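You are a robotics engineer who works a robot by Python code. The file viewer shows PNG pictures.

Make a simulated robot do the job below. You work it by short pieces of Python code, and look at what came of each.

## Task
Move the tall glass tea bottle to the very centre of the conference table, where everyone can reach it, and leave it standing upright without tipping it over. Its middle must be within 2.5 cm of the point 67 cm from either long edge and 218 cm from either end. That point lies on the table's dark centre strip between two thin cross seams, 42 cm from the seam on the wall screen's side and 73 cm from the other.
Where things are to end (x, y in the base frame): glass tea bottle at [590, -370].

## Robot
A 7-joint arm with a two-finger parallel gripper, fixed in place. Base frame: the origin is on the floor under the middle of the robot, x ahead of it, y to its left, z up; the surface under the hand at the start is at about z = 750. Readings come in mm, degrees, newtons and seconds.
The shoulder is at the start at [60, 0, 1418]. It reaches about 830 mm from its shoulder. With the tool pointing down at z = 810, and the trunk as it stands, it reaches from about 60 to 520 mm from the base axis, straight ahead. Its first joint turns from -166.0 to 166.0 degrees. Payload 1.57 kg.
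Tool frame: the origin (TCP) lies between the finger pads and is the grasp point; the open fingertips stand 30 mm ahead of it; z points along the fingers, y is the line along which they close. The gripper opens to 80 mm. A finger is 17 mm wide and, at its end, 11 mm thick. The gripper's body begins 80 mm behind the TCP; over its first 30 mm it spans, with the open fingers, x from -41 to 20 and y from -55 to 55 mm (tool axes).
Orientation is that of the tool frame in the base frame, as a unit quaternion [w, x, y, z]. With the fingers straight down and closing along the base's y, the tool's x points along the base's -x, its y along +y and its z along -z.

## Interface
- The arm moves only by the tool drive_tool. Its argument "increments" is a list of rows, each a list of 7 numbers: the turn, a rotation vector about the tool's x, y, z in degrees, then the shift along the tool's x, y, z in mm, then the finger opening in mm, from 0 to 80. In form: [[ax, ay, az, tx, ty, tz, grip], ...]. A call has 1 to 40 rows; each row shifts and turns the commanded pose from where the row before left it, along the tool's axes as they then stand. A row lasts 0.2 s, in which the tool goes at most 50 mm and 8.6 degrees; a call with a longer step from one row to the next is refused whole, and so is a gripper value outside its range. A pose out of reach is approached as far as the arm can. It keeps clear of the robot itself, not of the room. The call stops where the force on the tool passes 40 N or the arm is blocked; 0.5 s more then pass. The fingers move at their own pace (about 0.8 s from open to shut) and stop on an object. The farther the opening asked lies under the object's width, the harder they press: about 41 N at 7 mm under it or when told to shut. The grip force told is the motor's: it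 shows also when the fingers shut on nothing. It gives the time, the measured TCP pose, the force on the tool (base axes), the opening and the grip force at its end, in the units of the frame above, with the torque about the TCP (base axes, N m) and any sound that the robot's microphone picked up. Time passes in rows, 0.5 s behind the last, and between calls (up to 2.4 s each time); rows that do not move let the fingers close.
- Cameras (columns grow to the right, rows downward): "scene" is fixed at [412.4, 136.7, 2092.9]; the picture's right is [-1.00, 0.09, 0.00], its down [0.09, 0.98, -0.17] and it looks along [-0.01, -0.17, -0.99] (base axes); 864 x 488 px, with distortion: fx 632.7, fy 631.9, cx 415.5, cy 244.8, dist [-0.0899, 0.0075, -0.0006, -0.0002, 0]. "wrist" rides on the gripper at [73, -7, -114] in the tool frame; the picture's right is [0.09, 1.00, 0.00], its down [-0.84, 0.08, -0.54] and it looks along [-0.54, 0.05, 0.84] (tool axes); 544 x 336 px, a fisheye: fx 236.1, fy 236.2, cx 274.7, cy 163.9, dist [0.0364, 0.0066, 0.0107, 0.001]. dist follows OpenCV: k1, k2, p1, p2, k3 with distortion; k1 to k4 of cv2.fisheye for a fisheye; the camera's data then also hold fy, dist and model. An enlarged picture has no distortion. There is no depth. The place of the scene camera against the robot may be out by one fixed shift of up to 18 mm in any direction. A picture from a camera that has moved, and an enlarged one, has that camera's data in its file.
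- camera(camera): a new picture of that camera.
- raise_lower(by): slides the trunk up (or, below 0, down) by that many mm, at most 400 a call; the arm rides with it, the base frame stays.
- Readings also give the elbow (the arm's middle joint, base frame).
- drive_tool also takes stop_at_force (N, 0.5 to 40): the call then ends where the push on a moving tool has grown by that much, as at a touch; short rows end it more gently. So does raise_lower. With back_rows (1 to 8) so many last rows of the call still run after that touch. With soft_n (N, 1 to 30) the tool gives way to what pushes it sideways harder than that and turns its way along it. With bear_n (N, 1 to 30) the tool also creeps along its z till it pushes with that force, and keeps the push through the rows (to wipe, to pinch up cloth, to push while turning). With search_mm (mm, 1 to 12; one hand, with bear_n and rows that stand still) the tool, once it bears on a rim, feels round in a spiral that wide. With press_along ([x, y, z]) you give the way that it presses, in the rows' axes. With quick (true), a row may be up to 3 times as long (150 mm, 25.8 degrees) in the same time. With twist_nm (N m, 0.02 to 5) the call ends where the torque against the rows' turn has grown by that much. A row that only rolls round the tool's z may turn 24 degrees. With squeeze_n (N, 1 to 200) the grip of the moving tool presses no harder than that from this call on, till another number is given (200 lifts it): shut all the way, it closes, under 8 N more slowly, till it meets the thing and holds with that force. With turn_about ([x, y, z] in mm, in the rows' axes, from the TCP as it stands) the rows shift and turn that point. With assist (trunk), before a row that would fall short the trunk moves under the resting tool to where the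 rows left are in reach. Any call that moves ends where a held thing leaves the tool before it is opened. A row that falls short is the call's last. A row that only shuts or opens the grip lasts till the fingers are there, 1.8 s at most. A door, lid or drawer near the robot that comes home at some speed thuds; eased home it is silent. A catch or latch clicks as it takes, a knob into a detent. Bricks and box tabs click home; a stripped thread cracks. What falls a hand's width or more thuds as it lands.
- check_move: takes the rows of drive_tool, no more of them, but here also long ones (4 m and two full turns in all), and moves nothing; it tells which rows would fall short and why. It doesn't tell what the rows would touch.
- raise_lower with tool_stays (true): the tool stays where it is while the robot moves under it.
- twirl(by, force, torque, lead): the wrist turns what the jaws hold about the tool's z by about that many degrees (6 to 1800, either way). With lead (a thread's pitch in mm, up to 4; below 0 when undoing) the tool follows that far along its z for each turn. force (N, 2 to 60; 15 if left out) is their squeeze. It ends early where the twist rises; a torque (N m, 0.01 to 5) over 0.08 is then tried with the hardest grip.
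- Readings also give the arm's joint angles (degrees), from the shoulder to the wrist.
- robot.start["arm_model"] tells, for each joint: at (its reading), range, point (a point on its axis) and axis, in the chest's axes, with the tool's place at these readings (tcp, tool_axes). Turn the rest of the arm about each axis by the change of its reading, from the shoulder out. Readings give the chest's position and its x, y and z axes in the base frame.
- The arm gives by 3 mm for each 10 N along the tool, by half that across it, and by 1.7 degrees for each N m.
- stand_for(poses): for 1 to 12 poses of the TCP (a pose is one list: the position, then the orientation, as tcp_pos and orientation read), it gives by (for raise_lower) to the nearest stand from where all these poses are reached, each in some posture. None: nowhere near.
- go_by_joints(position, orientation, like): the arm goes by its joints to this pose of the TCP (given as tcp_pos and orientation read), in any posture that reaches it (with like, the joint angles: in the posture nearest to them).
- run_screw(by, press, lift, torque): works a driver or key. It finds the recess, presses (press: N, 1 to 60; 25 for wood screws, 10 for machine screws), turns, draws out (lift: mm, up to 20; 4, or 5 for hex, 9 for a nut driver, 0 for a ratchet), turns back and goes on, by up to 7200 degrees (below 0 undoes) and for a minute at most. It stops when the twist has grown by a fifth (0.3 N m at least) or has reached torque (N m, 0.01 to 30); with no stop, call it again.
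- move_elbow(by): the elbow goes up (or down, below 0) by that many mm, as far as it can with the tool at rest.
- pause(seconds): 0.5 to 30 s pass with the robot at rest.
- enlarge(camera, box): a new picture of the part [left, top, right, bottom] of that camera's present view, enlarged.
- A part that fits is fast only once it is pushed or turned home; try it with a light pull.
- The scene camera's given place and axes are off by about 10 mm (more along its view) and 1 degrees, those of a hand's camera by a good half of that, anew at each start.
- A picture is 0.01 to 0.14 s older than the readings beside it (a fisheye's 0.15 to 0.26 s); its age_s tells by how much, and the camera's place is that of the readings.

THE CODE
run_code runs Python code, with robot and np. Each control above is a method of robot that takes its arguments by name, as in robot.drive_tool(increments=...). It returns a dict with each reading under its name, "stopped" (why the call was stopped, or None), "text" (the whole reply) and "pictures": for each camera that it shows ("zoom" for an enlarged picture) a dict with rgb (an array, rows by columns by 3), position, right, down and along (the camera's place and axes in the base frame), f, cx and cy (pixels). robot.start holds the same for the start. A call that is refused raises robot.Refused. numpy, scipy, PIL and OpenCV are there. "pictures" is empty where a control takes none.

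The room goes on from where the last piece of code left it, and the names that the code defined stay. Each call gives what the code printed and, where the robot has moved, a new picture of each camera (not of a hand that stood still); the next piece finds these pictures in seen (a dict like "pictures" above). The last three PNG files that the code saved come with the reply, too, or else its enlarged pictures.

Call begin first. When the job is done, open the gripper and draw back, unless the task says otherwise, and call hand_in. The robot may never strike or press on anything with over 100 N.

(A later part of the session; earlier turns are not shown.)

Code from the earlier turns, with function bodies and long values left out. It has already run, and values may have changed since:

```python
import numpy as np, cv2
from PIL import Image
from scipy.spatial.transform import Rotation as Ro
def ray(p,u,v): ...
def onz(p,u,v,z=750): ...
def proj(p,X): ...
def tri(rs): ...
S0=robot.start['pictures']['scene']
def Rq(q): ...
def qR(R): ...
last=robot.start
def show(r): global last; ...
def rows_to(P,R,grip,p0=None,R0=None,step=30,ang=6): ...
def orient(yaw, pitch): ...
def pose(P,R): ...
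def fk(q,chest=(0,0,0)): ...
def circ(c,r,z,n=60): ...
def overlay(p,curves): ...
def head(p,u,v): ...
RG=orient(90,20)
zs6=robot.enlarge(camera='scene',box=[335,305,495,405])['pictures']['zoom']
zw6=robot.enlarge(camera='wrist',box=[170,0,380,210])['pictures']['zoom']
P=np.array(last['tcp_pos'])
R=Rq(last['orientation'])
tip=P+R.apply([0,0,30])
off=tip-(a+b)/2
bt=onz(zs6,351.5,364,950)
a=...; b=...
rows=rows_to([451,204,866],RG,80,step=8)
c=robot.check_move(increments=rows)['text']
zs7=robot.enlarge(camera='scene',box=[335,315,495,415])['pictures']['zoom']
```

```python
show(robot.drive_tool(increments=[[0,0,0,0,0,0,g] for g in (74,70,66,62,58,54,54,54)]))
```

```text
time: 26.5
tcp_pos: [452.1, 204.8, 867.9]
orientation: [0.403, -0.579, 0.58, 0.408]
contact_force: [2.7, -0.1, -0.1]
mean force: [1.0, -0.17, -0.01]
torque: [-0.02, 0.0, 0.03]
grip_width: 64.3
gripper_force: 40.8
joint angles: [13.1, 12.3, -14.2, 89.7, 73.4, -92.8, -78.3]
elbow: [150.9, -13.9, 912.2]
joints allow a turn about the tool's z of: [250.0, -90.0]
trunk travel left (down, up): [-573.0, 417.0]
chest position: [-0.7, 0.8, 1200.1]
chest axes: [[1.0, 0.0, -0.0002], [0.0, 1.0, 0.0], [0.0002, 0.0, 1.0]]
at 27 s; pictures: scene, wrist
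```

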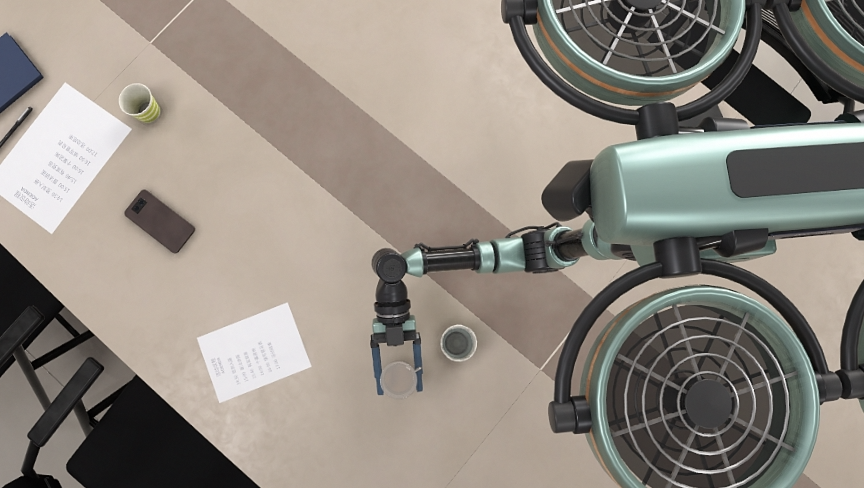

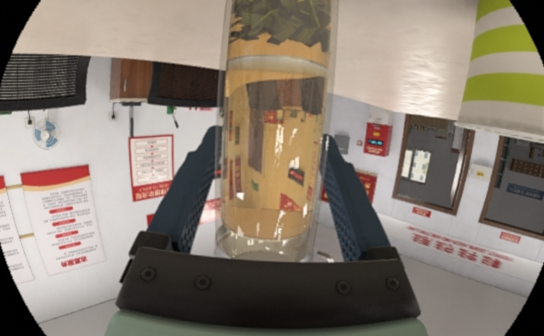

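```python
PG=np.array(last['tcp_pos']);RGm=Rq(last['orientation']);Wg=seen['wrist']
rows=rows_to(PG+[0,0,50],RGm,54,step=6)
show(robot.drive_tool(increments=rows+[[0,0,0,0,0,0,54]]*3))
```

```text
time: 29.0
tcp_pos: [450.0, 204.7, 916.3]
orientation: [0.403, -0.578, 0.58, 0.408]
contact_force: [0.1, 0.6, -7.5]
mean force: [-0.49, -0.16, -7.05]
torque: [0.04, -0.01, 0.02]
grip_width: 64.3
gripper_force: 40.7
joint angles: [12.7, 14.0, -13.9, 97.1, 74.4, -95.4, -69.5]
elbow: [159.2, -14.6, 918.5]
joints allow a turn about the tool's z of: [240.0, -100.0]
trunk travel left (down, up): [-573.0, 417.0]
chest position: [-0.4, 1.0, 1200.1]
chest axes: [[1.0, 0.0, -0.0005], [0.0, 1.0, -0.0002], [0.0005, 0.0002, 1.0]]
at 29 s; pictures: scene, wrist
```

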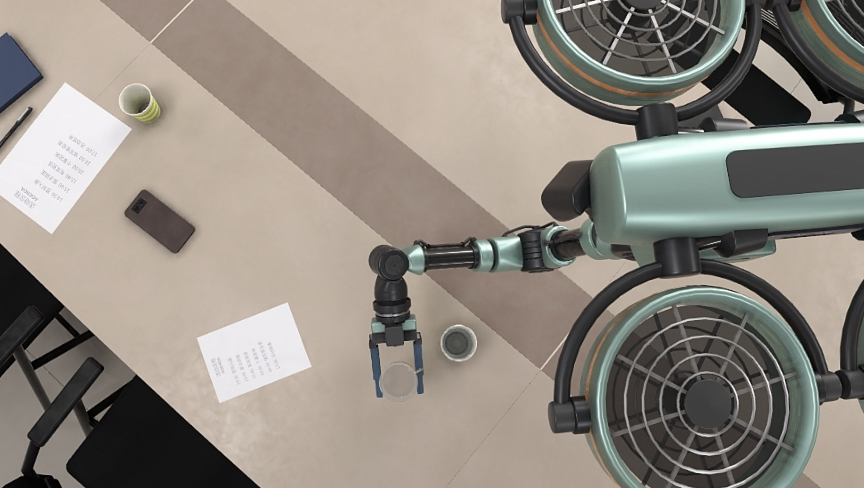

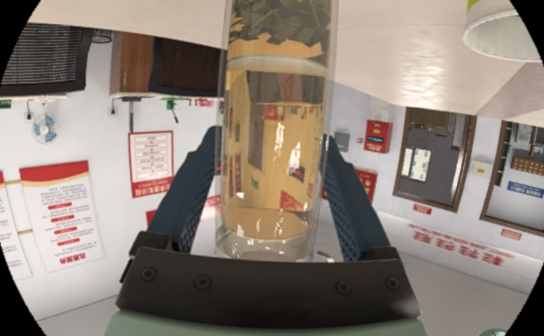

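```python
def RZ(a): return Ro.from_euler('z',a,degrees=True)
def path(wps,grip,step=15,ang=4):
    p=np.array(last['tcp_pos']);R=Rq(last['orientation']);rows=[]
    for P,R2 in wps:
        rows+=rows_to(P,R2,grip,p,R,step,ang);p=np.array(P,float);R=R2
    return rows
rows=path([([465,110,925],RZ(-3)*RGm),([535,-110,925],RZ(-45)*RGm)],54)
print(len(rows))
c=robot.check_move(increments=rows)['text'];print(c)
if 'every row' in c: show(robot.drive_tool(increments=rows))
```

```text
23
every row is in reach
time: 34.1
tcp_pos: [535.1, -111.0, 925.2]
orientation: [0.53, -0.312, 0.757, 0.221]
contact_force: [0.4, -0.7, -6.6]
torque: [-0.03, 0.01, 0.01]
grip_width: 64.3
gripper_force: 40.6
joint angles: [34.6, 18.9, 5.2, 91.8, 67.8, -92.6, -68.9]
elbow: [161.7, -74.1, 927.2]
joints allow a turn about the tool's z of: [240.0, -100.0]
trunk travel left (down, up): [-573.0, 417.0]
chest position: [-0.4, 0.7, 1200.1]
chest axes: [[1.0, 0.0, -0.0006], [0.0, 1.0, 0.0001], [0.0006, -0.0001, 1.0]]
at 34 s; pictures: scene, wrist
```

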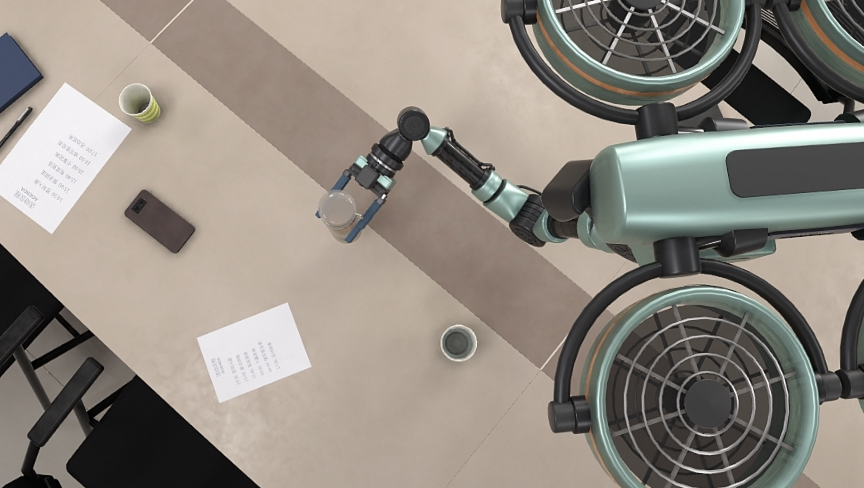

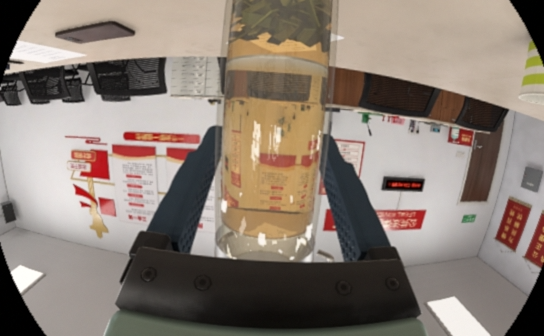

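```python
zA=robot.enlarge(camera='scene',box=[110,0,270,90])['pictures']['zoom']
zB=robot.enlarge(camera='scene',box=[490,285,650,385])['pictures']['zoom']
zH=robot.enlarge(camera='scene',box=[270,160,430,260])['pictures']['zoom']
Image.fromarray(zA['rgb']).save('a.png');Image.fromarray(zB['rgb']).save('b.png');Image.fromarray(zH['rgb']).save('c.png')
PH=np.array(last['tcp_pos']);RH=Rq(last['orientation'])
```

```text
at 34 s; pictures: a.png, b.png, c.png
```

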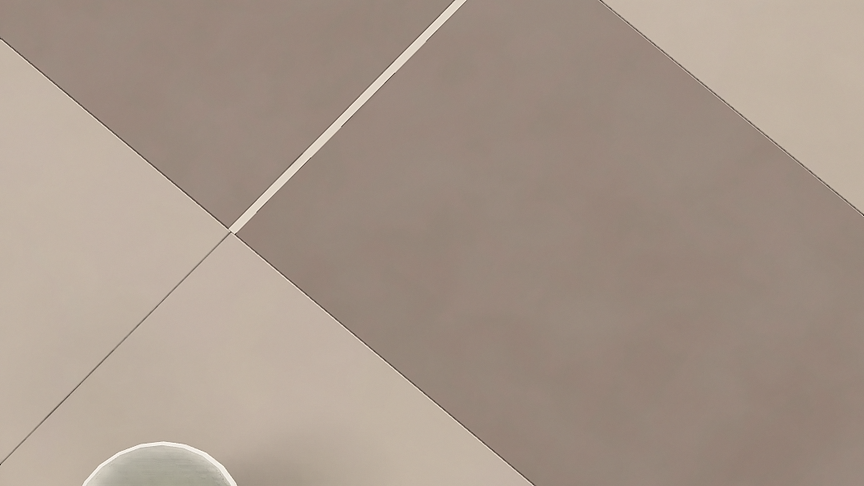

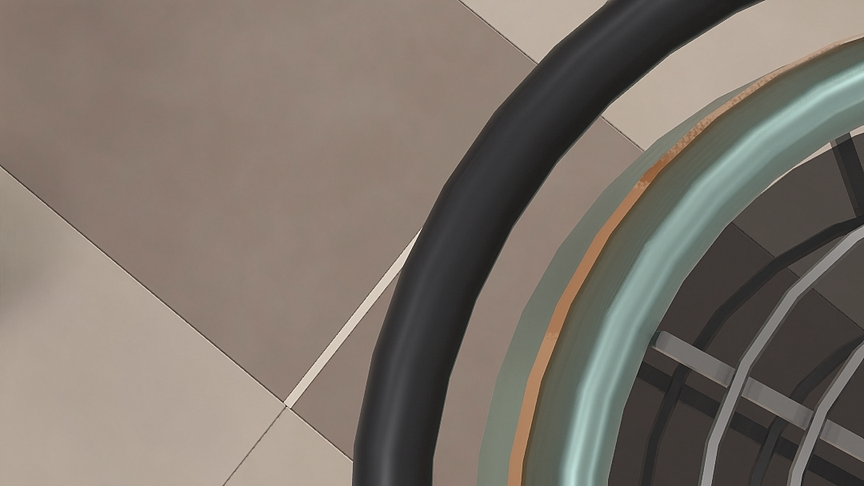

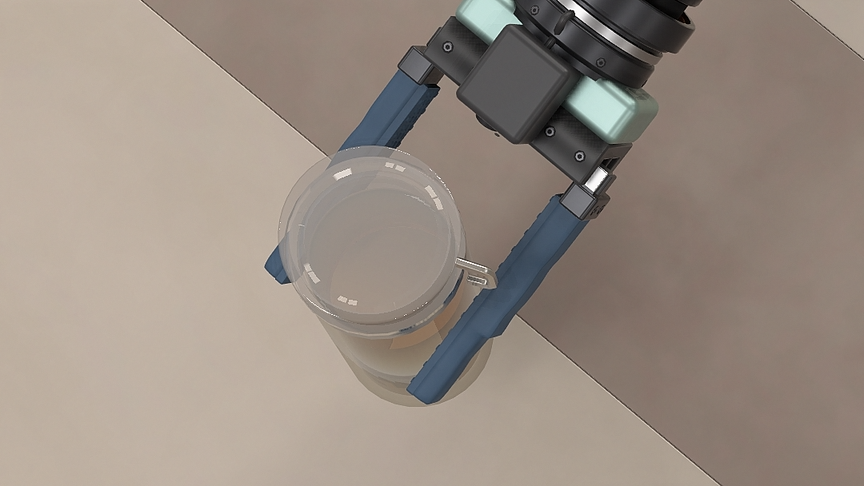

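```python
A1=onz(zA,232,232);B1=onz(zB,288,405);u=(B1-A1)/np.linalg.norm(B1-A1);n=np.array([-u[1],u[0],0])
E1=onz(zA,730,108);E2=onz(zB,500,33)
w1,w2=(E1-A1)@n,(E2-A1)@n;L=np.linalg.norm(B1-A1)
print(A1,B1,L,w1,w2,u,n)
TG=A1+u*L*420/1150+n*(w1+w2)/4;print('target, scene frame',TG)
print('edges',(onz(S0,0,246)-TG)@n,(onz(S0,259,487)-TG)@n,(onz(S0,606,5)-TG)@n,(onz(S0,680,66)-TG)@n)
tip=PH+RH.apply([0,0,30]);m=(onz(zH,274,276,tip[2]+3)+onz(zH,418,398,tip[2]+3))/2;print('tip',tip,m,tip-m)
print('lid',onz(zH,371,236,950+PH[2]-PG[2]),PH)
```

```text
[ 968.739 -629.072  750.   ] [153.166 191.733 750.   ] 1157.100290674602 192.05665998216895 190.08343391710014 [-0.705  0.709  0.   ] [-0.709 -0.705  0.   ]
target, scene frame [ 603.109 -396.637  750.   ]
edges -666.2176109489634 -656.9236930433744 667.1645334937425 656.5359429422989
tip [555.033 -91.043 914.982] [ 550.04  -110.646  917.982] [ 4.993 19.603 -3.   ]
lid [ 528.015 -128.378 1007.3  ] [ 535.1 -111.   925.2]
at 34 s; pictures: none, as the robot has not moved
```

```python
RP=RZ(-100)*RGm
rows=path([([596,-373,915],RP)],54,step=13,ang=3)
print(len(rows))
c=robot.check_move(increments=rows)['text'];print(c)
if 'every row' in c: show(robot.drive_tool(increments=rows))
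zT=robot.enlarge(camera='scene',box=[240,55,400,155])['pictures']['zoom']
Image.fromarray(zT['rgb']).save('a.png')
print(fk(last['joint angles'],last['chest position'])[0])
```

```text
21
every row is in reach
time: 39.2
tcp_pos: [595.8, -372.7, 916.0]
orientation: [0.572, 0.073, 0.816, -0.045]
contact_force: [0.6, 1.1, -6.5]
torque: [0.0, 0.03, -0.01]
grip_width: 64.3
gripper_force: 40.2
joint angles: [38.2, 29.1, 11.5, 75.2, 44.5, -51.7, -52.0]
elbow: [191.8, -111.5, 949.8]
joints allow a turn about the tool's z of: [300.0, -130.0]
trunk travel left (down, up): [-573.0, 417.0]
chest position: [1.4, -1.1, 1198.6]
chest axes: [[1.0, 0.0, -0.0006], [0.0, 1.0, 0.0004], [0.0006, -0.0004, 1.0]]
[[  61.4     -1.1   1288.6  ]
 [  61.4     -1.1   1198.6  ]
 [  95.77   -28.132 1119.914]
 [ 192.678 -112.025  950.905]
 [ 259.969 -186.67   944.463]
 [ 388.254 -337.631  992.934]
 [ 453.123 -348.775  969.105]
 [ 596.77  -373.449  916.362]]
at 39 s; pictures: scene, wrist, a.png
```

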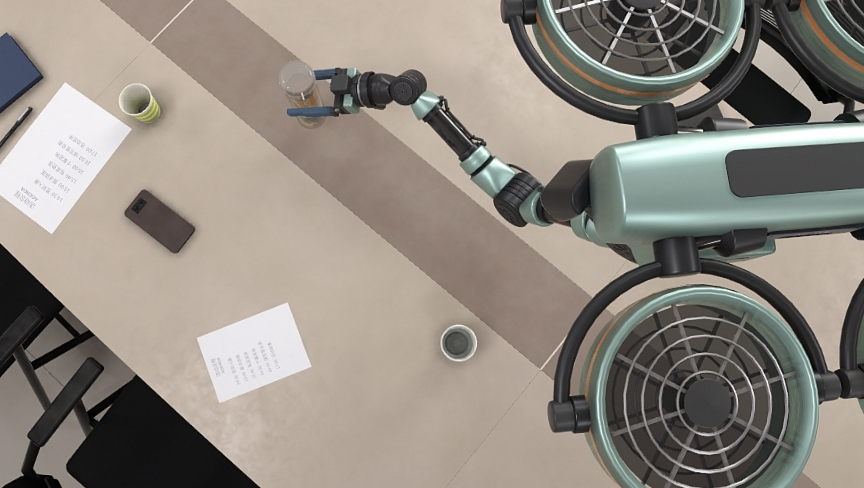

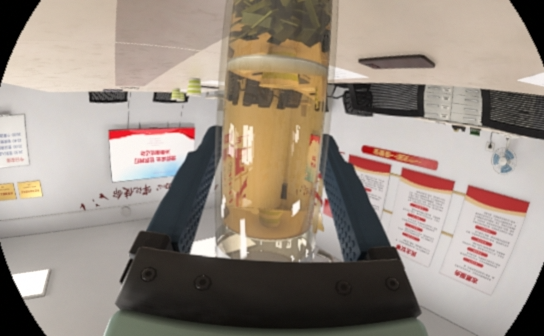

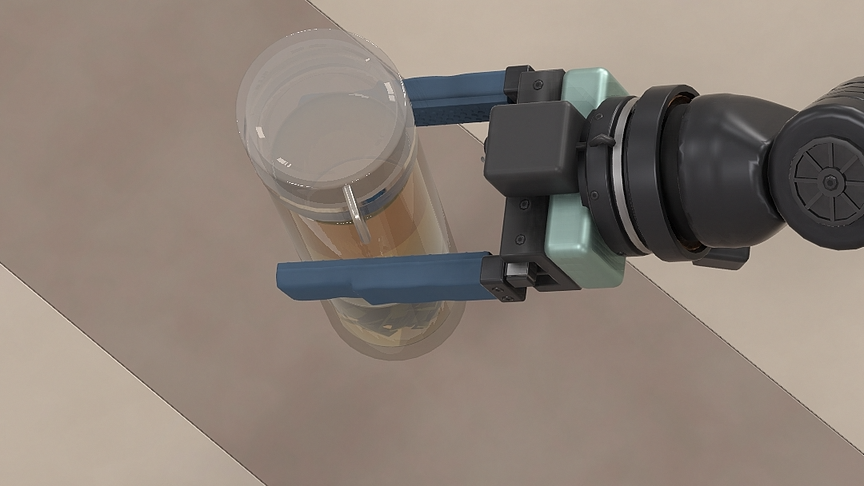

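```python
PT=np.array(last['tcp_pos']);dz=PT[2]-PG[2]
lid=onz(zT,323,108,950+dz);base=onz(zT,393,292,750+dz)
print('lid',lid,'base',base,'TCP',PT,'target scene',TG)
cs=[circ(lid,33,950+dz),circ(lid,32,750+dz),circ(TG,25,750)]
Image.fromarray(overlay(zT,cs)).save('a.png')
# strip centre here
print((onz(zT,130,371)-TG)@n,(onz(zT,750,358)-TG)@n)
```

```text
lid [ 588.199 -388.809  998.1  ] base [ 593.426 -392.908  798.1  ] TCP [ 595.8 -372.7  916. ] target scene [ 603.109 -396.637  750.   ]
-95.60422962110466 97.3622178947599
at 39 s; pictures: a.png
```

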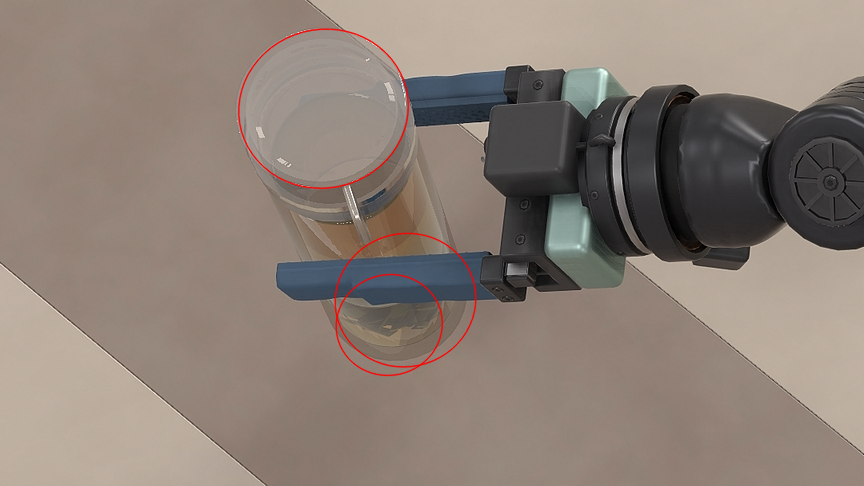

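```python
show(robot.drive_tool(increments=rows_to([598,-373.5,879],RP,54,step=7)))
rows=rows_to([598,-373.5,861],RP,54,step=1.0)
show(robot.drive_tool(increments=rows,stop_at_force=5))
show(robot.pause(seconds=1))
```

```text
time: 40.9
tcp_pos: [598.4, -372.4, 878.0]
orientation: [0.573, 0.073, 0.815, -0.045]
contact_force: [-0.2, 0.0, -7.0]
torque: [0.01, 0.01, 0.01]
grip_width: 64.3
gripper_force: 41.0
joint angles: [38.2, 28.9, 11.7, 68.3, 49.2, -47.1, -59.2]
elbow: [189.8, -114.1, 951.0]
joints allow a turn about the tool's z of: [310.0, -120.0]
trunk travel left (down, up): [-573.0, 417.0]
chest position: [1.4, -1.1, 1198.6]
chest axes: [[1.0, 0.0, -0.0007], [0.0, 1.0, 0.0004], [0.0007, -0.0004, 1.0]]
time: 44.5
tcp_pos: [598.6, -373.4, 867.7]
orientation: [0.571, 0.072, 0.817, -0.045]
contact_force: [0.1, 1.3, -3.7]
torque: [0.0, 0.01, 0.02]
grip_width: 64.3
gripper_force: 40.6
joint angles: [38.5, 29.1, 11.8, 65.9, 50.7, -46.2, -61.6]
elbow: [191.4, -113.1, 951.6]
joints allow a turn about the tool's z of: [310.0, -120.0]
trunk travel left (down, up): [-574.0, 416.0]
chest position: [1.1, -0.8, 1198.6]
chest axes: [[1.0, 0.0, -0.0003], [0.0, 1.0, 0.0001], [0.0003, -0.0001, 1.0]]
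stopped in row 16: the force on the tool changed by as much as was asked; the commanded pose now lies on the row's line, as far along as the tool got
time: 45.5
tcp_pos: [598.7, -373.4, 867.7]
orientation: [0.571, 0.073, 0.816, -0.045]
contact_force: [-0.4, 0.2, -4.0]
mean force: [-0.42, 0.41, -3.44]
torque: [0.01, 0.03, -0.01]
grip_width: 64.3
gripper_force: 40.9
joint angles: [38.5, 29.1, 11.8, 65.9, 50.7, -46.2, -61.6]
elbow: [191.4, -113.1, 951.6]
trunk travel left (down, up): [-574.0, 416.0]
chest position: [1.1, -0.9, 1198.6]
chest axes: [[1.0, 0.0, -0.0003], [0.0, 1.0, 0.0002], [0.0003, -0.0002, 1.0]]
at 45 s; pictures: scene, wrist
```

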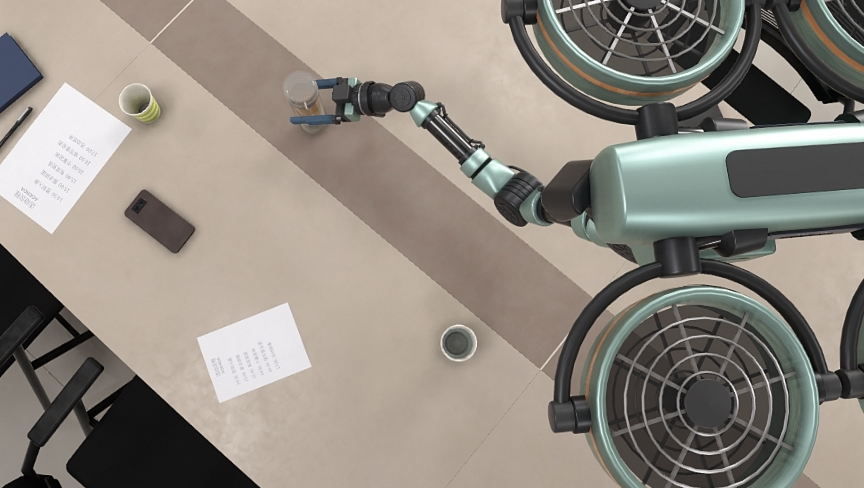

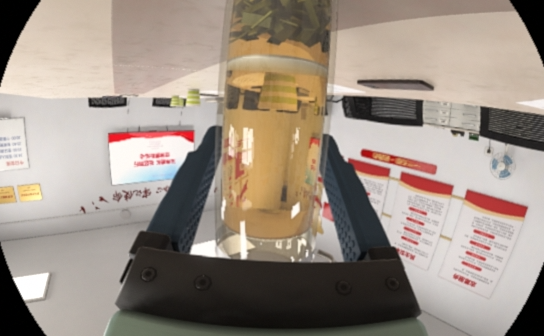

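```python
R=Rq(last['orientation']);t=R.inv().apply([0,0,-0.8])
show(robot.drive_tool(increments=[[0,0,0,*map(float,t),54]]+[[0,0,0,0,0,0,54]]*3))
show(robot.drive_tool(increments=[[0,0,0,0,0,0,g] for g in (60,64,68,72,76,80,80)]))
```

```text
time: 46.3
tcp_pos: [598.7, -373.4, 867.7]
orientation: [0.571, 0.073, 0.816, -0.045]
contact_force: [-0.8, -0.6, -4.0]
mean force: [-0.69, 0.39, -3.79]
torque: [-0.05, 0.0, -0.02]
grip_width: 64.3
gripper_force: 40.8
joint angles: [38.5, 29.1, 11.8, 65.9, 50.7, -46.2, -61.6]
elbow: [191.4, -113.1, 951.6]
joints allow a turn about the tool's z of: [300.0, -120.0]
trunk travel left (down, up): [-574.0, 416.0]
chest position: [1.1, -0.9, 1198.6]
chest axes: [[1.0, 0.0, -0.0003], [0.0, 1.0, 0.0002], [0.0003, -0.0002, 1.0]]
time: 48.9
tcp_pos: [598.3, -374.2, 865.2]
orientation: [0.569, 0.071, 0.818, -0.046]
contact_force: [0.1, -0.7, -0.6]
mean force: [-0.17, 0.17, -0.59]
torque: [-0.01, 0.0, 0.02]
grip_width: 79.9
gripper_force: 0.1
joint angles: [38.5, 29.3, 11.8, 65.6, 50.4, -46.2, -61.6]
elbow: [187.1, -111.2, 952.0]
joints allow a turn about the tool's z of: [310.0, -120.0]
trunk travel left (down, up): [-574.0, 416.0]
chest position: [-1.1, -1.1, 1200.0]
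chest axes: [[1.0, 0.0, 0.0], [0.0, 1.0, 0.0], [0.0, 0.0, 1.0]]
at 49 s; pictures: scene, wrist
```

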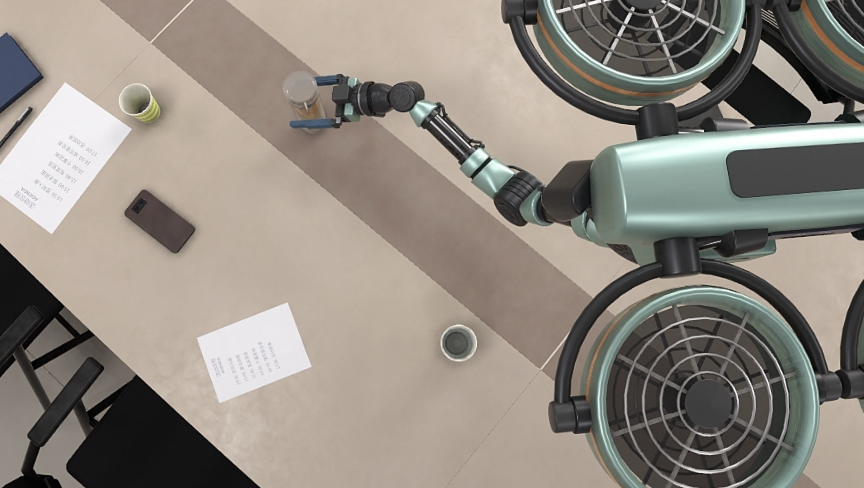

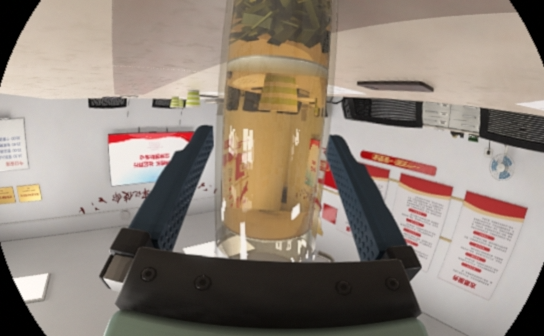

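```python
rows=[[0,0,0,0,0,-7,80]]*20
c=robot.check_move(increments=rows)['text'];print(c)
if 'every row' in c: show(robot.drive_tool(increments=rows,stop_at_force=3))
Wf=seen['wrist']
zwf=robot.enlarge(camera='wrist',box=[170,0,380,210])['pictures']['zoom']
Image.fromarray(zwf['rgb']).save('a.png')
```

```text
every row is in reach
time: 55.0
tcp_pos: [468.9, -352.4, 914.5]
orientation: [0.568, 0.072, 0.819, -0.045]
contact_force: [0.1, -0.1, -0.2]
torque: [-0.01, 0.0, -0.04]
grip_width: 79.9
gripper_force: 0.1
joint angles: [44.0, 11.0, 15.6, 101.2, 50.1, -65.2, -52.1]
elbow: [114.7, -67.0, 911.0]
joints allow a turn about the tool's z of: [230.0, -120.0]
trunk travel left (down, up): [-574.0, 416.0]
chest position: [-1.1, -1.1, 1200.0]
chest axes: [[1.0, 0.0, 0.0], [0.0, 1.0, 0.0], [0.0, 0.0, 1.0]]
at 55 s; pictures: scene, wrist, a.png
```

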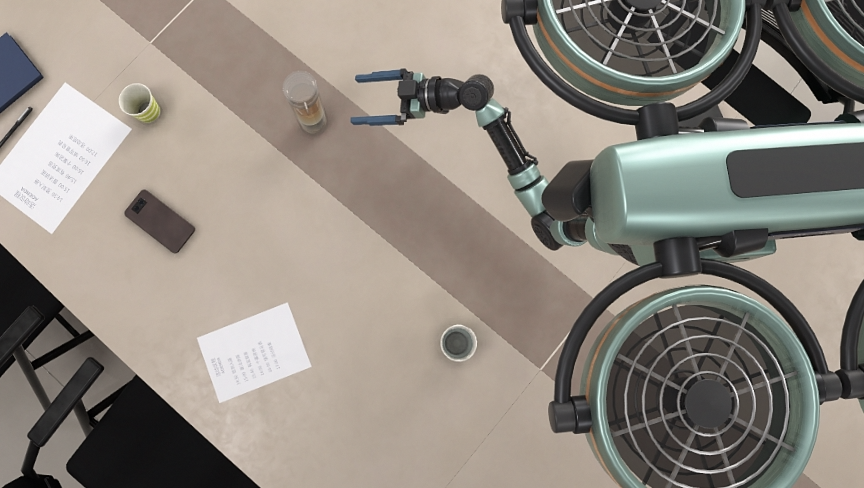

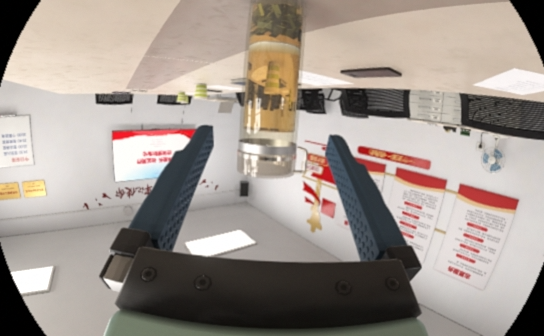

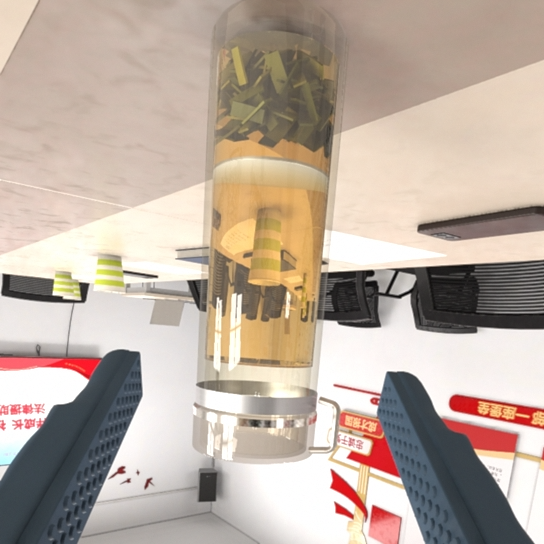

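```python
show(robot.raise_lower(by=180))
zF=robot.enlarge(camera='scene',box=[240,55,400,155])['pictures']['zoom']
Image.fromarray(zF['rgb']).save('a.png')
Image.fromarray(overlay(zF,[circ(TG,25,750),circ(TG,1,750)])).save('b.png')
```

```text
time: 57.7
tcp_pos: [468.8, -352.4, 1093.5]
orientation: [0.569, 0.071, 0.818, -0.044]
contact_force: [0.3, -0.3, 0.3]
torque: [0.01, -0.03, 0.02]
grip_width: 79.9
gripper_force: 0.1
joint angles: [44.2, 11.0, 15.3, 101.3, 50.0, -65.3, -51.9]
elbow: [116.1, -67.2, 1086.9]
trunk travel left (down, up): [-754.0, 236.0]
chest position: [-0.5, 1.7, 1377.2]
chest axes: [[1.0, 0.0, -0.0001], [0.0, 1.0, 0.0], [0.0001, 0.0, 1.0]]
at 58 s; pictures: scene, wrist, a.png, b.png
```

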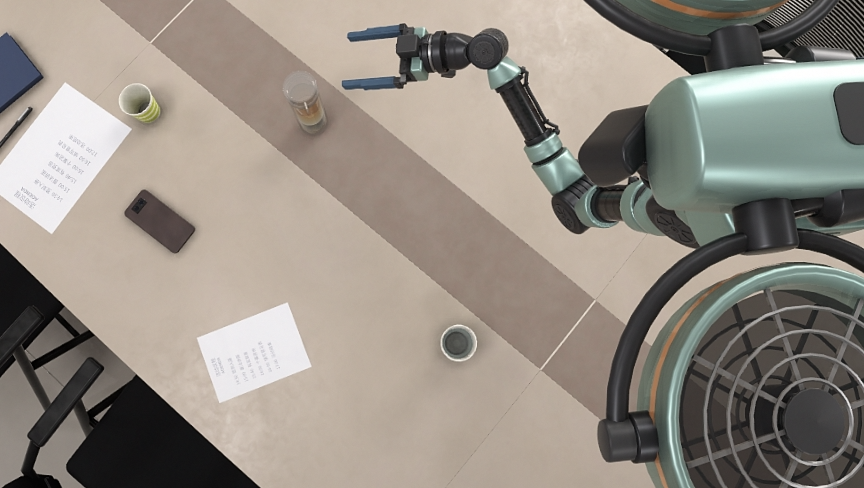

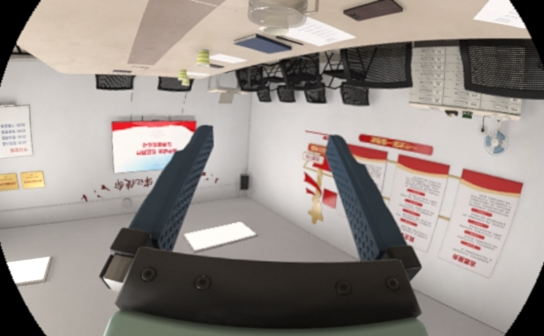

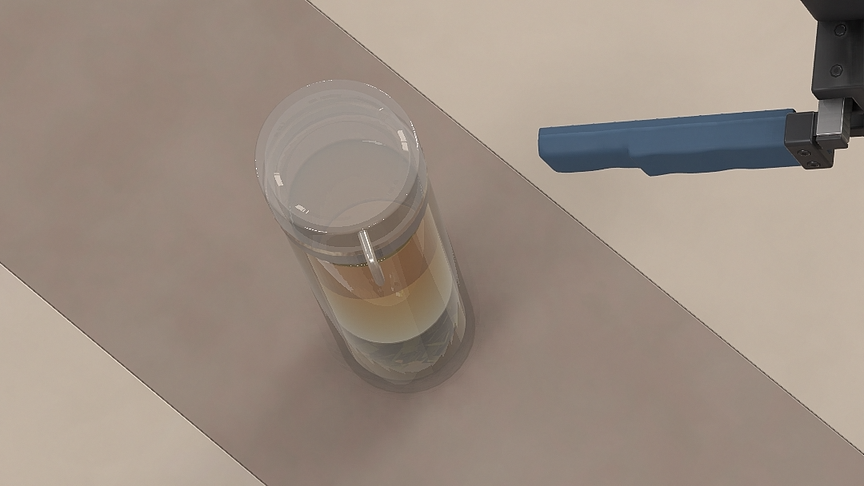

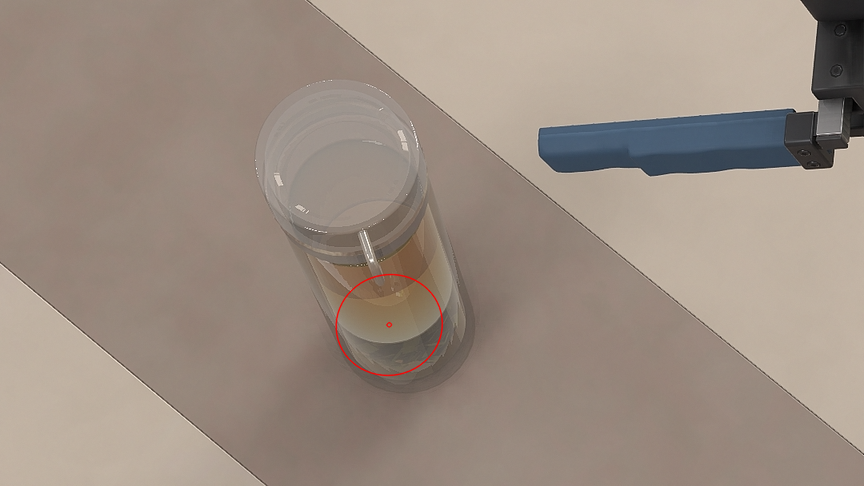

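Request:
hand_in()

```text
Handed in.
```

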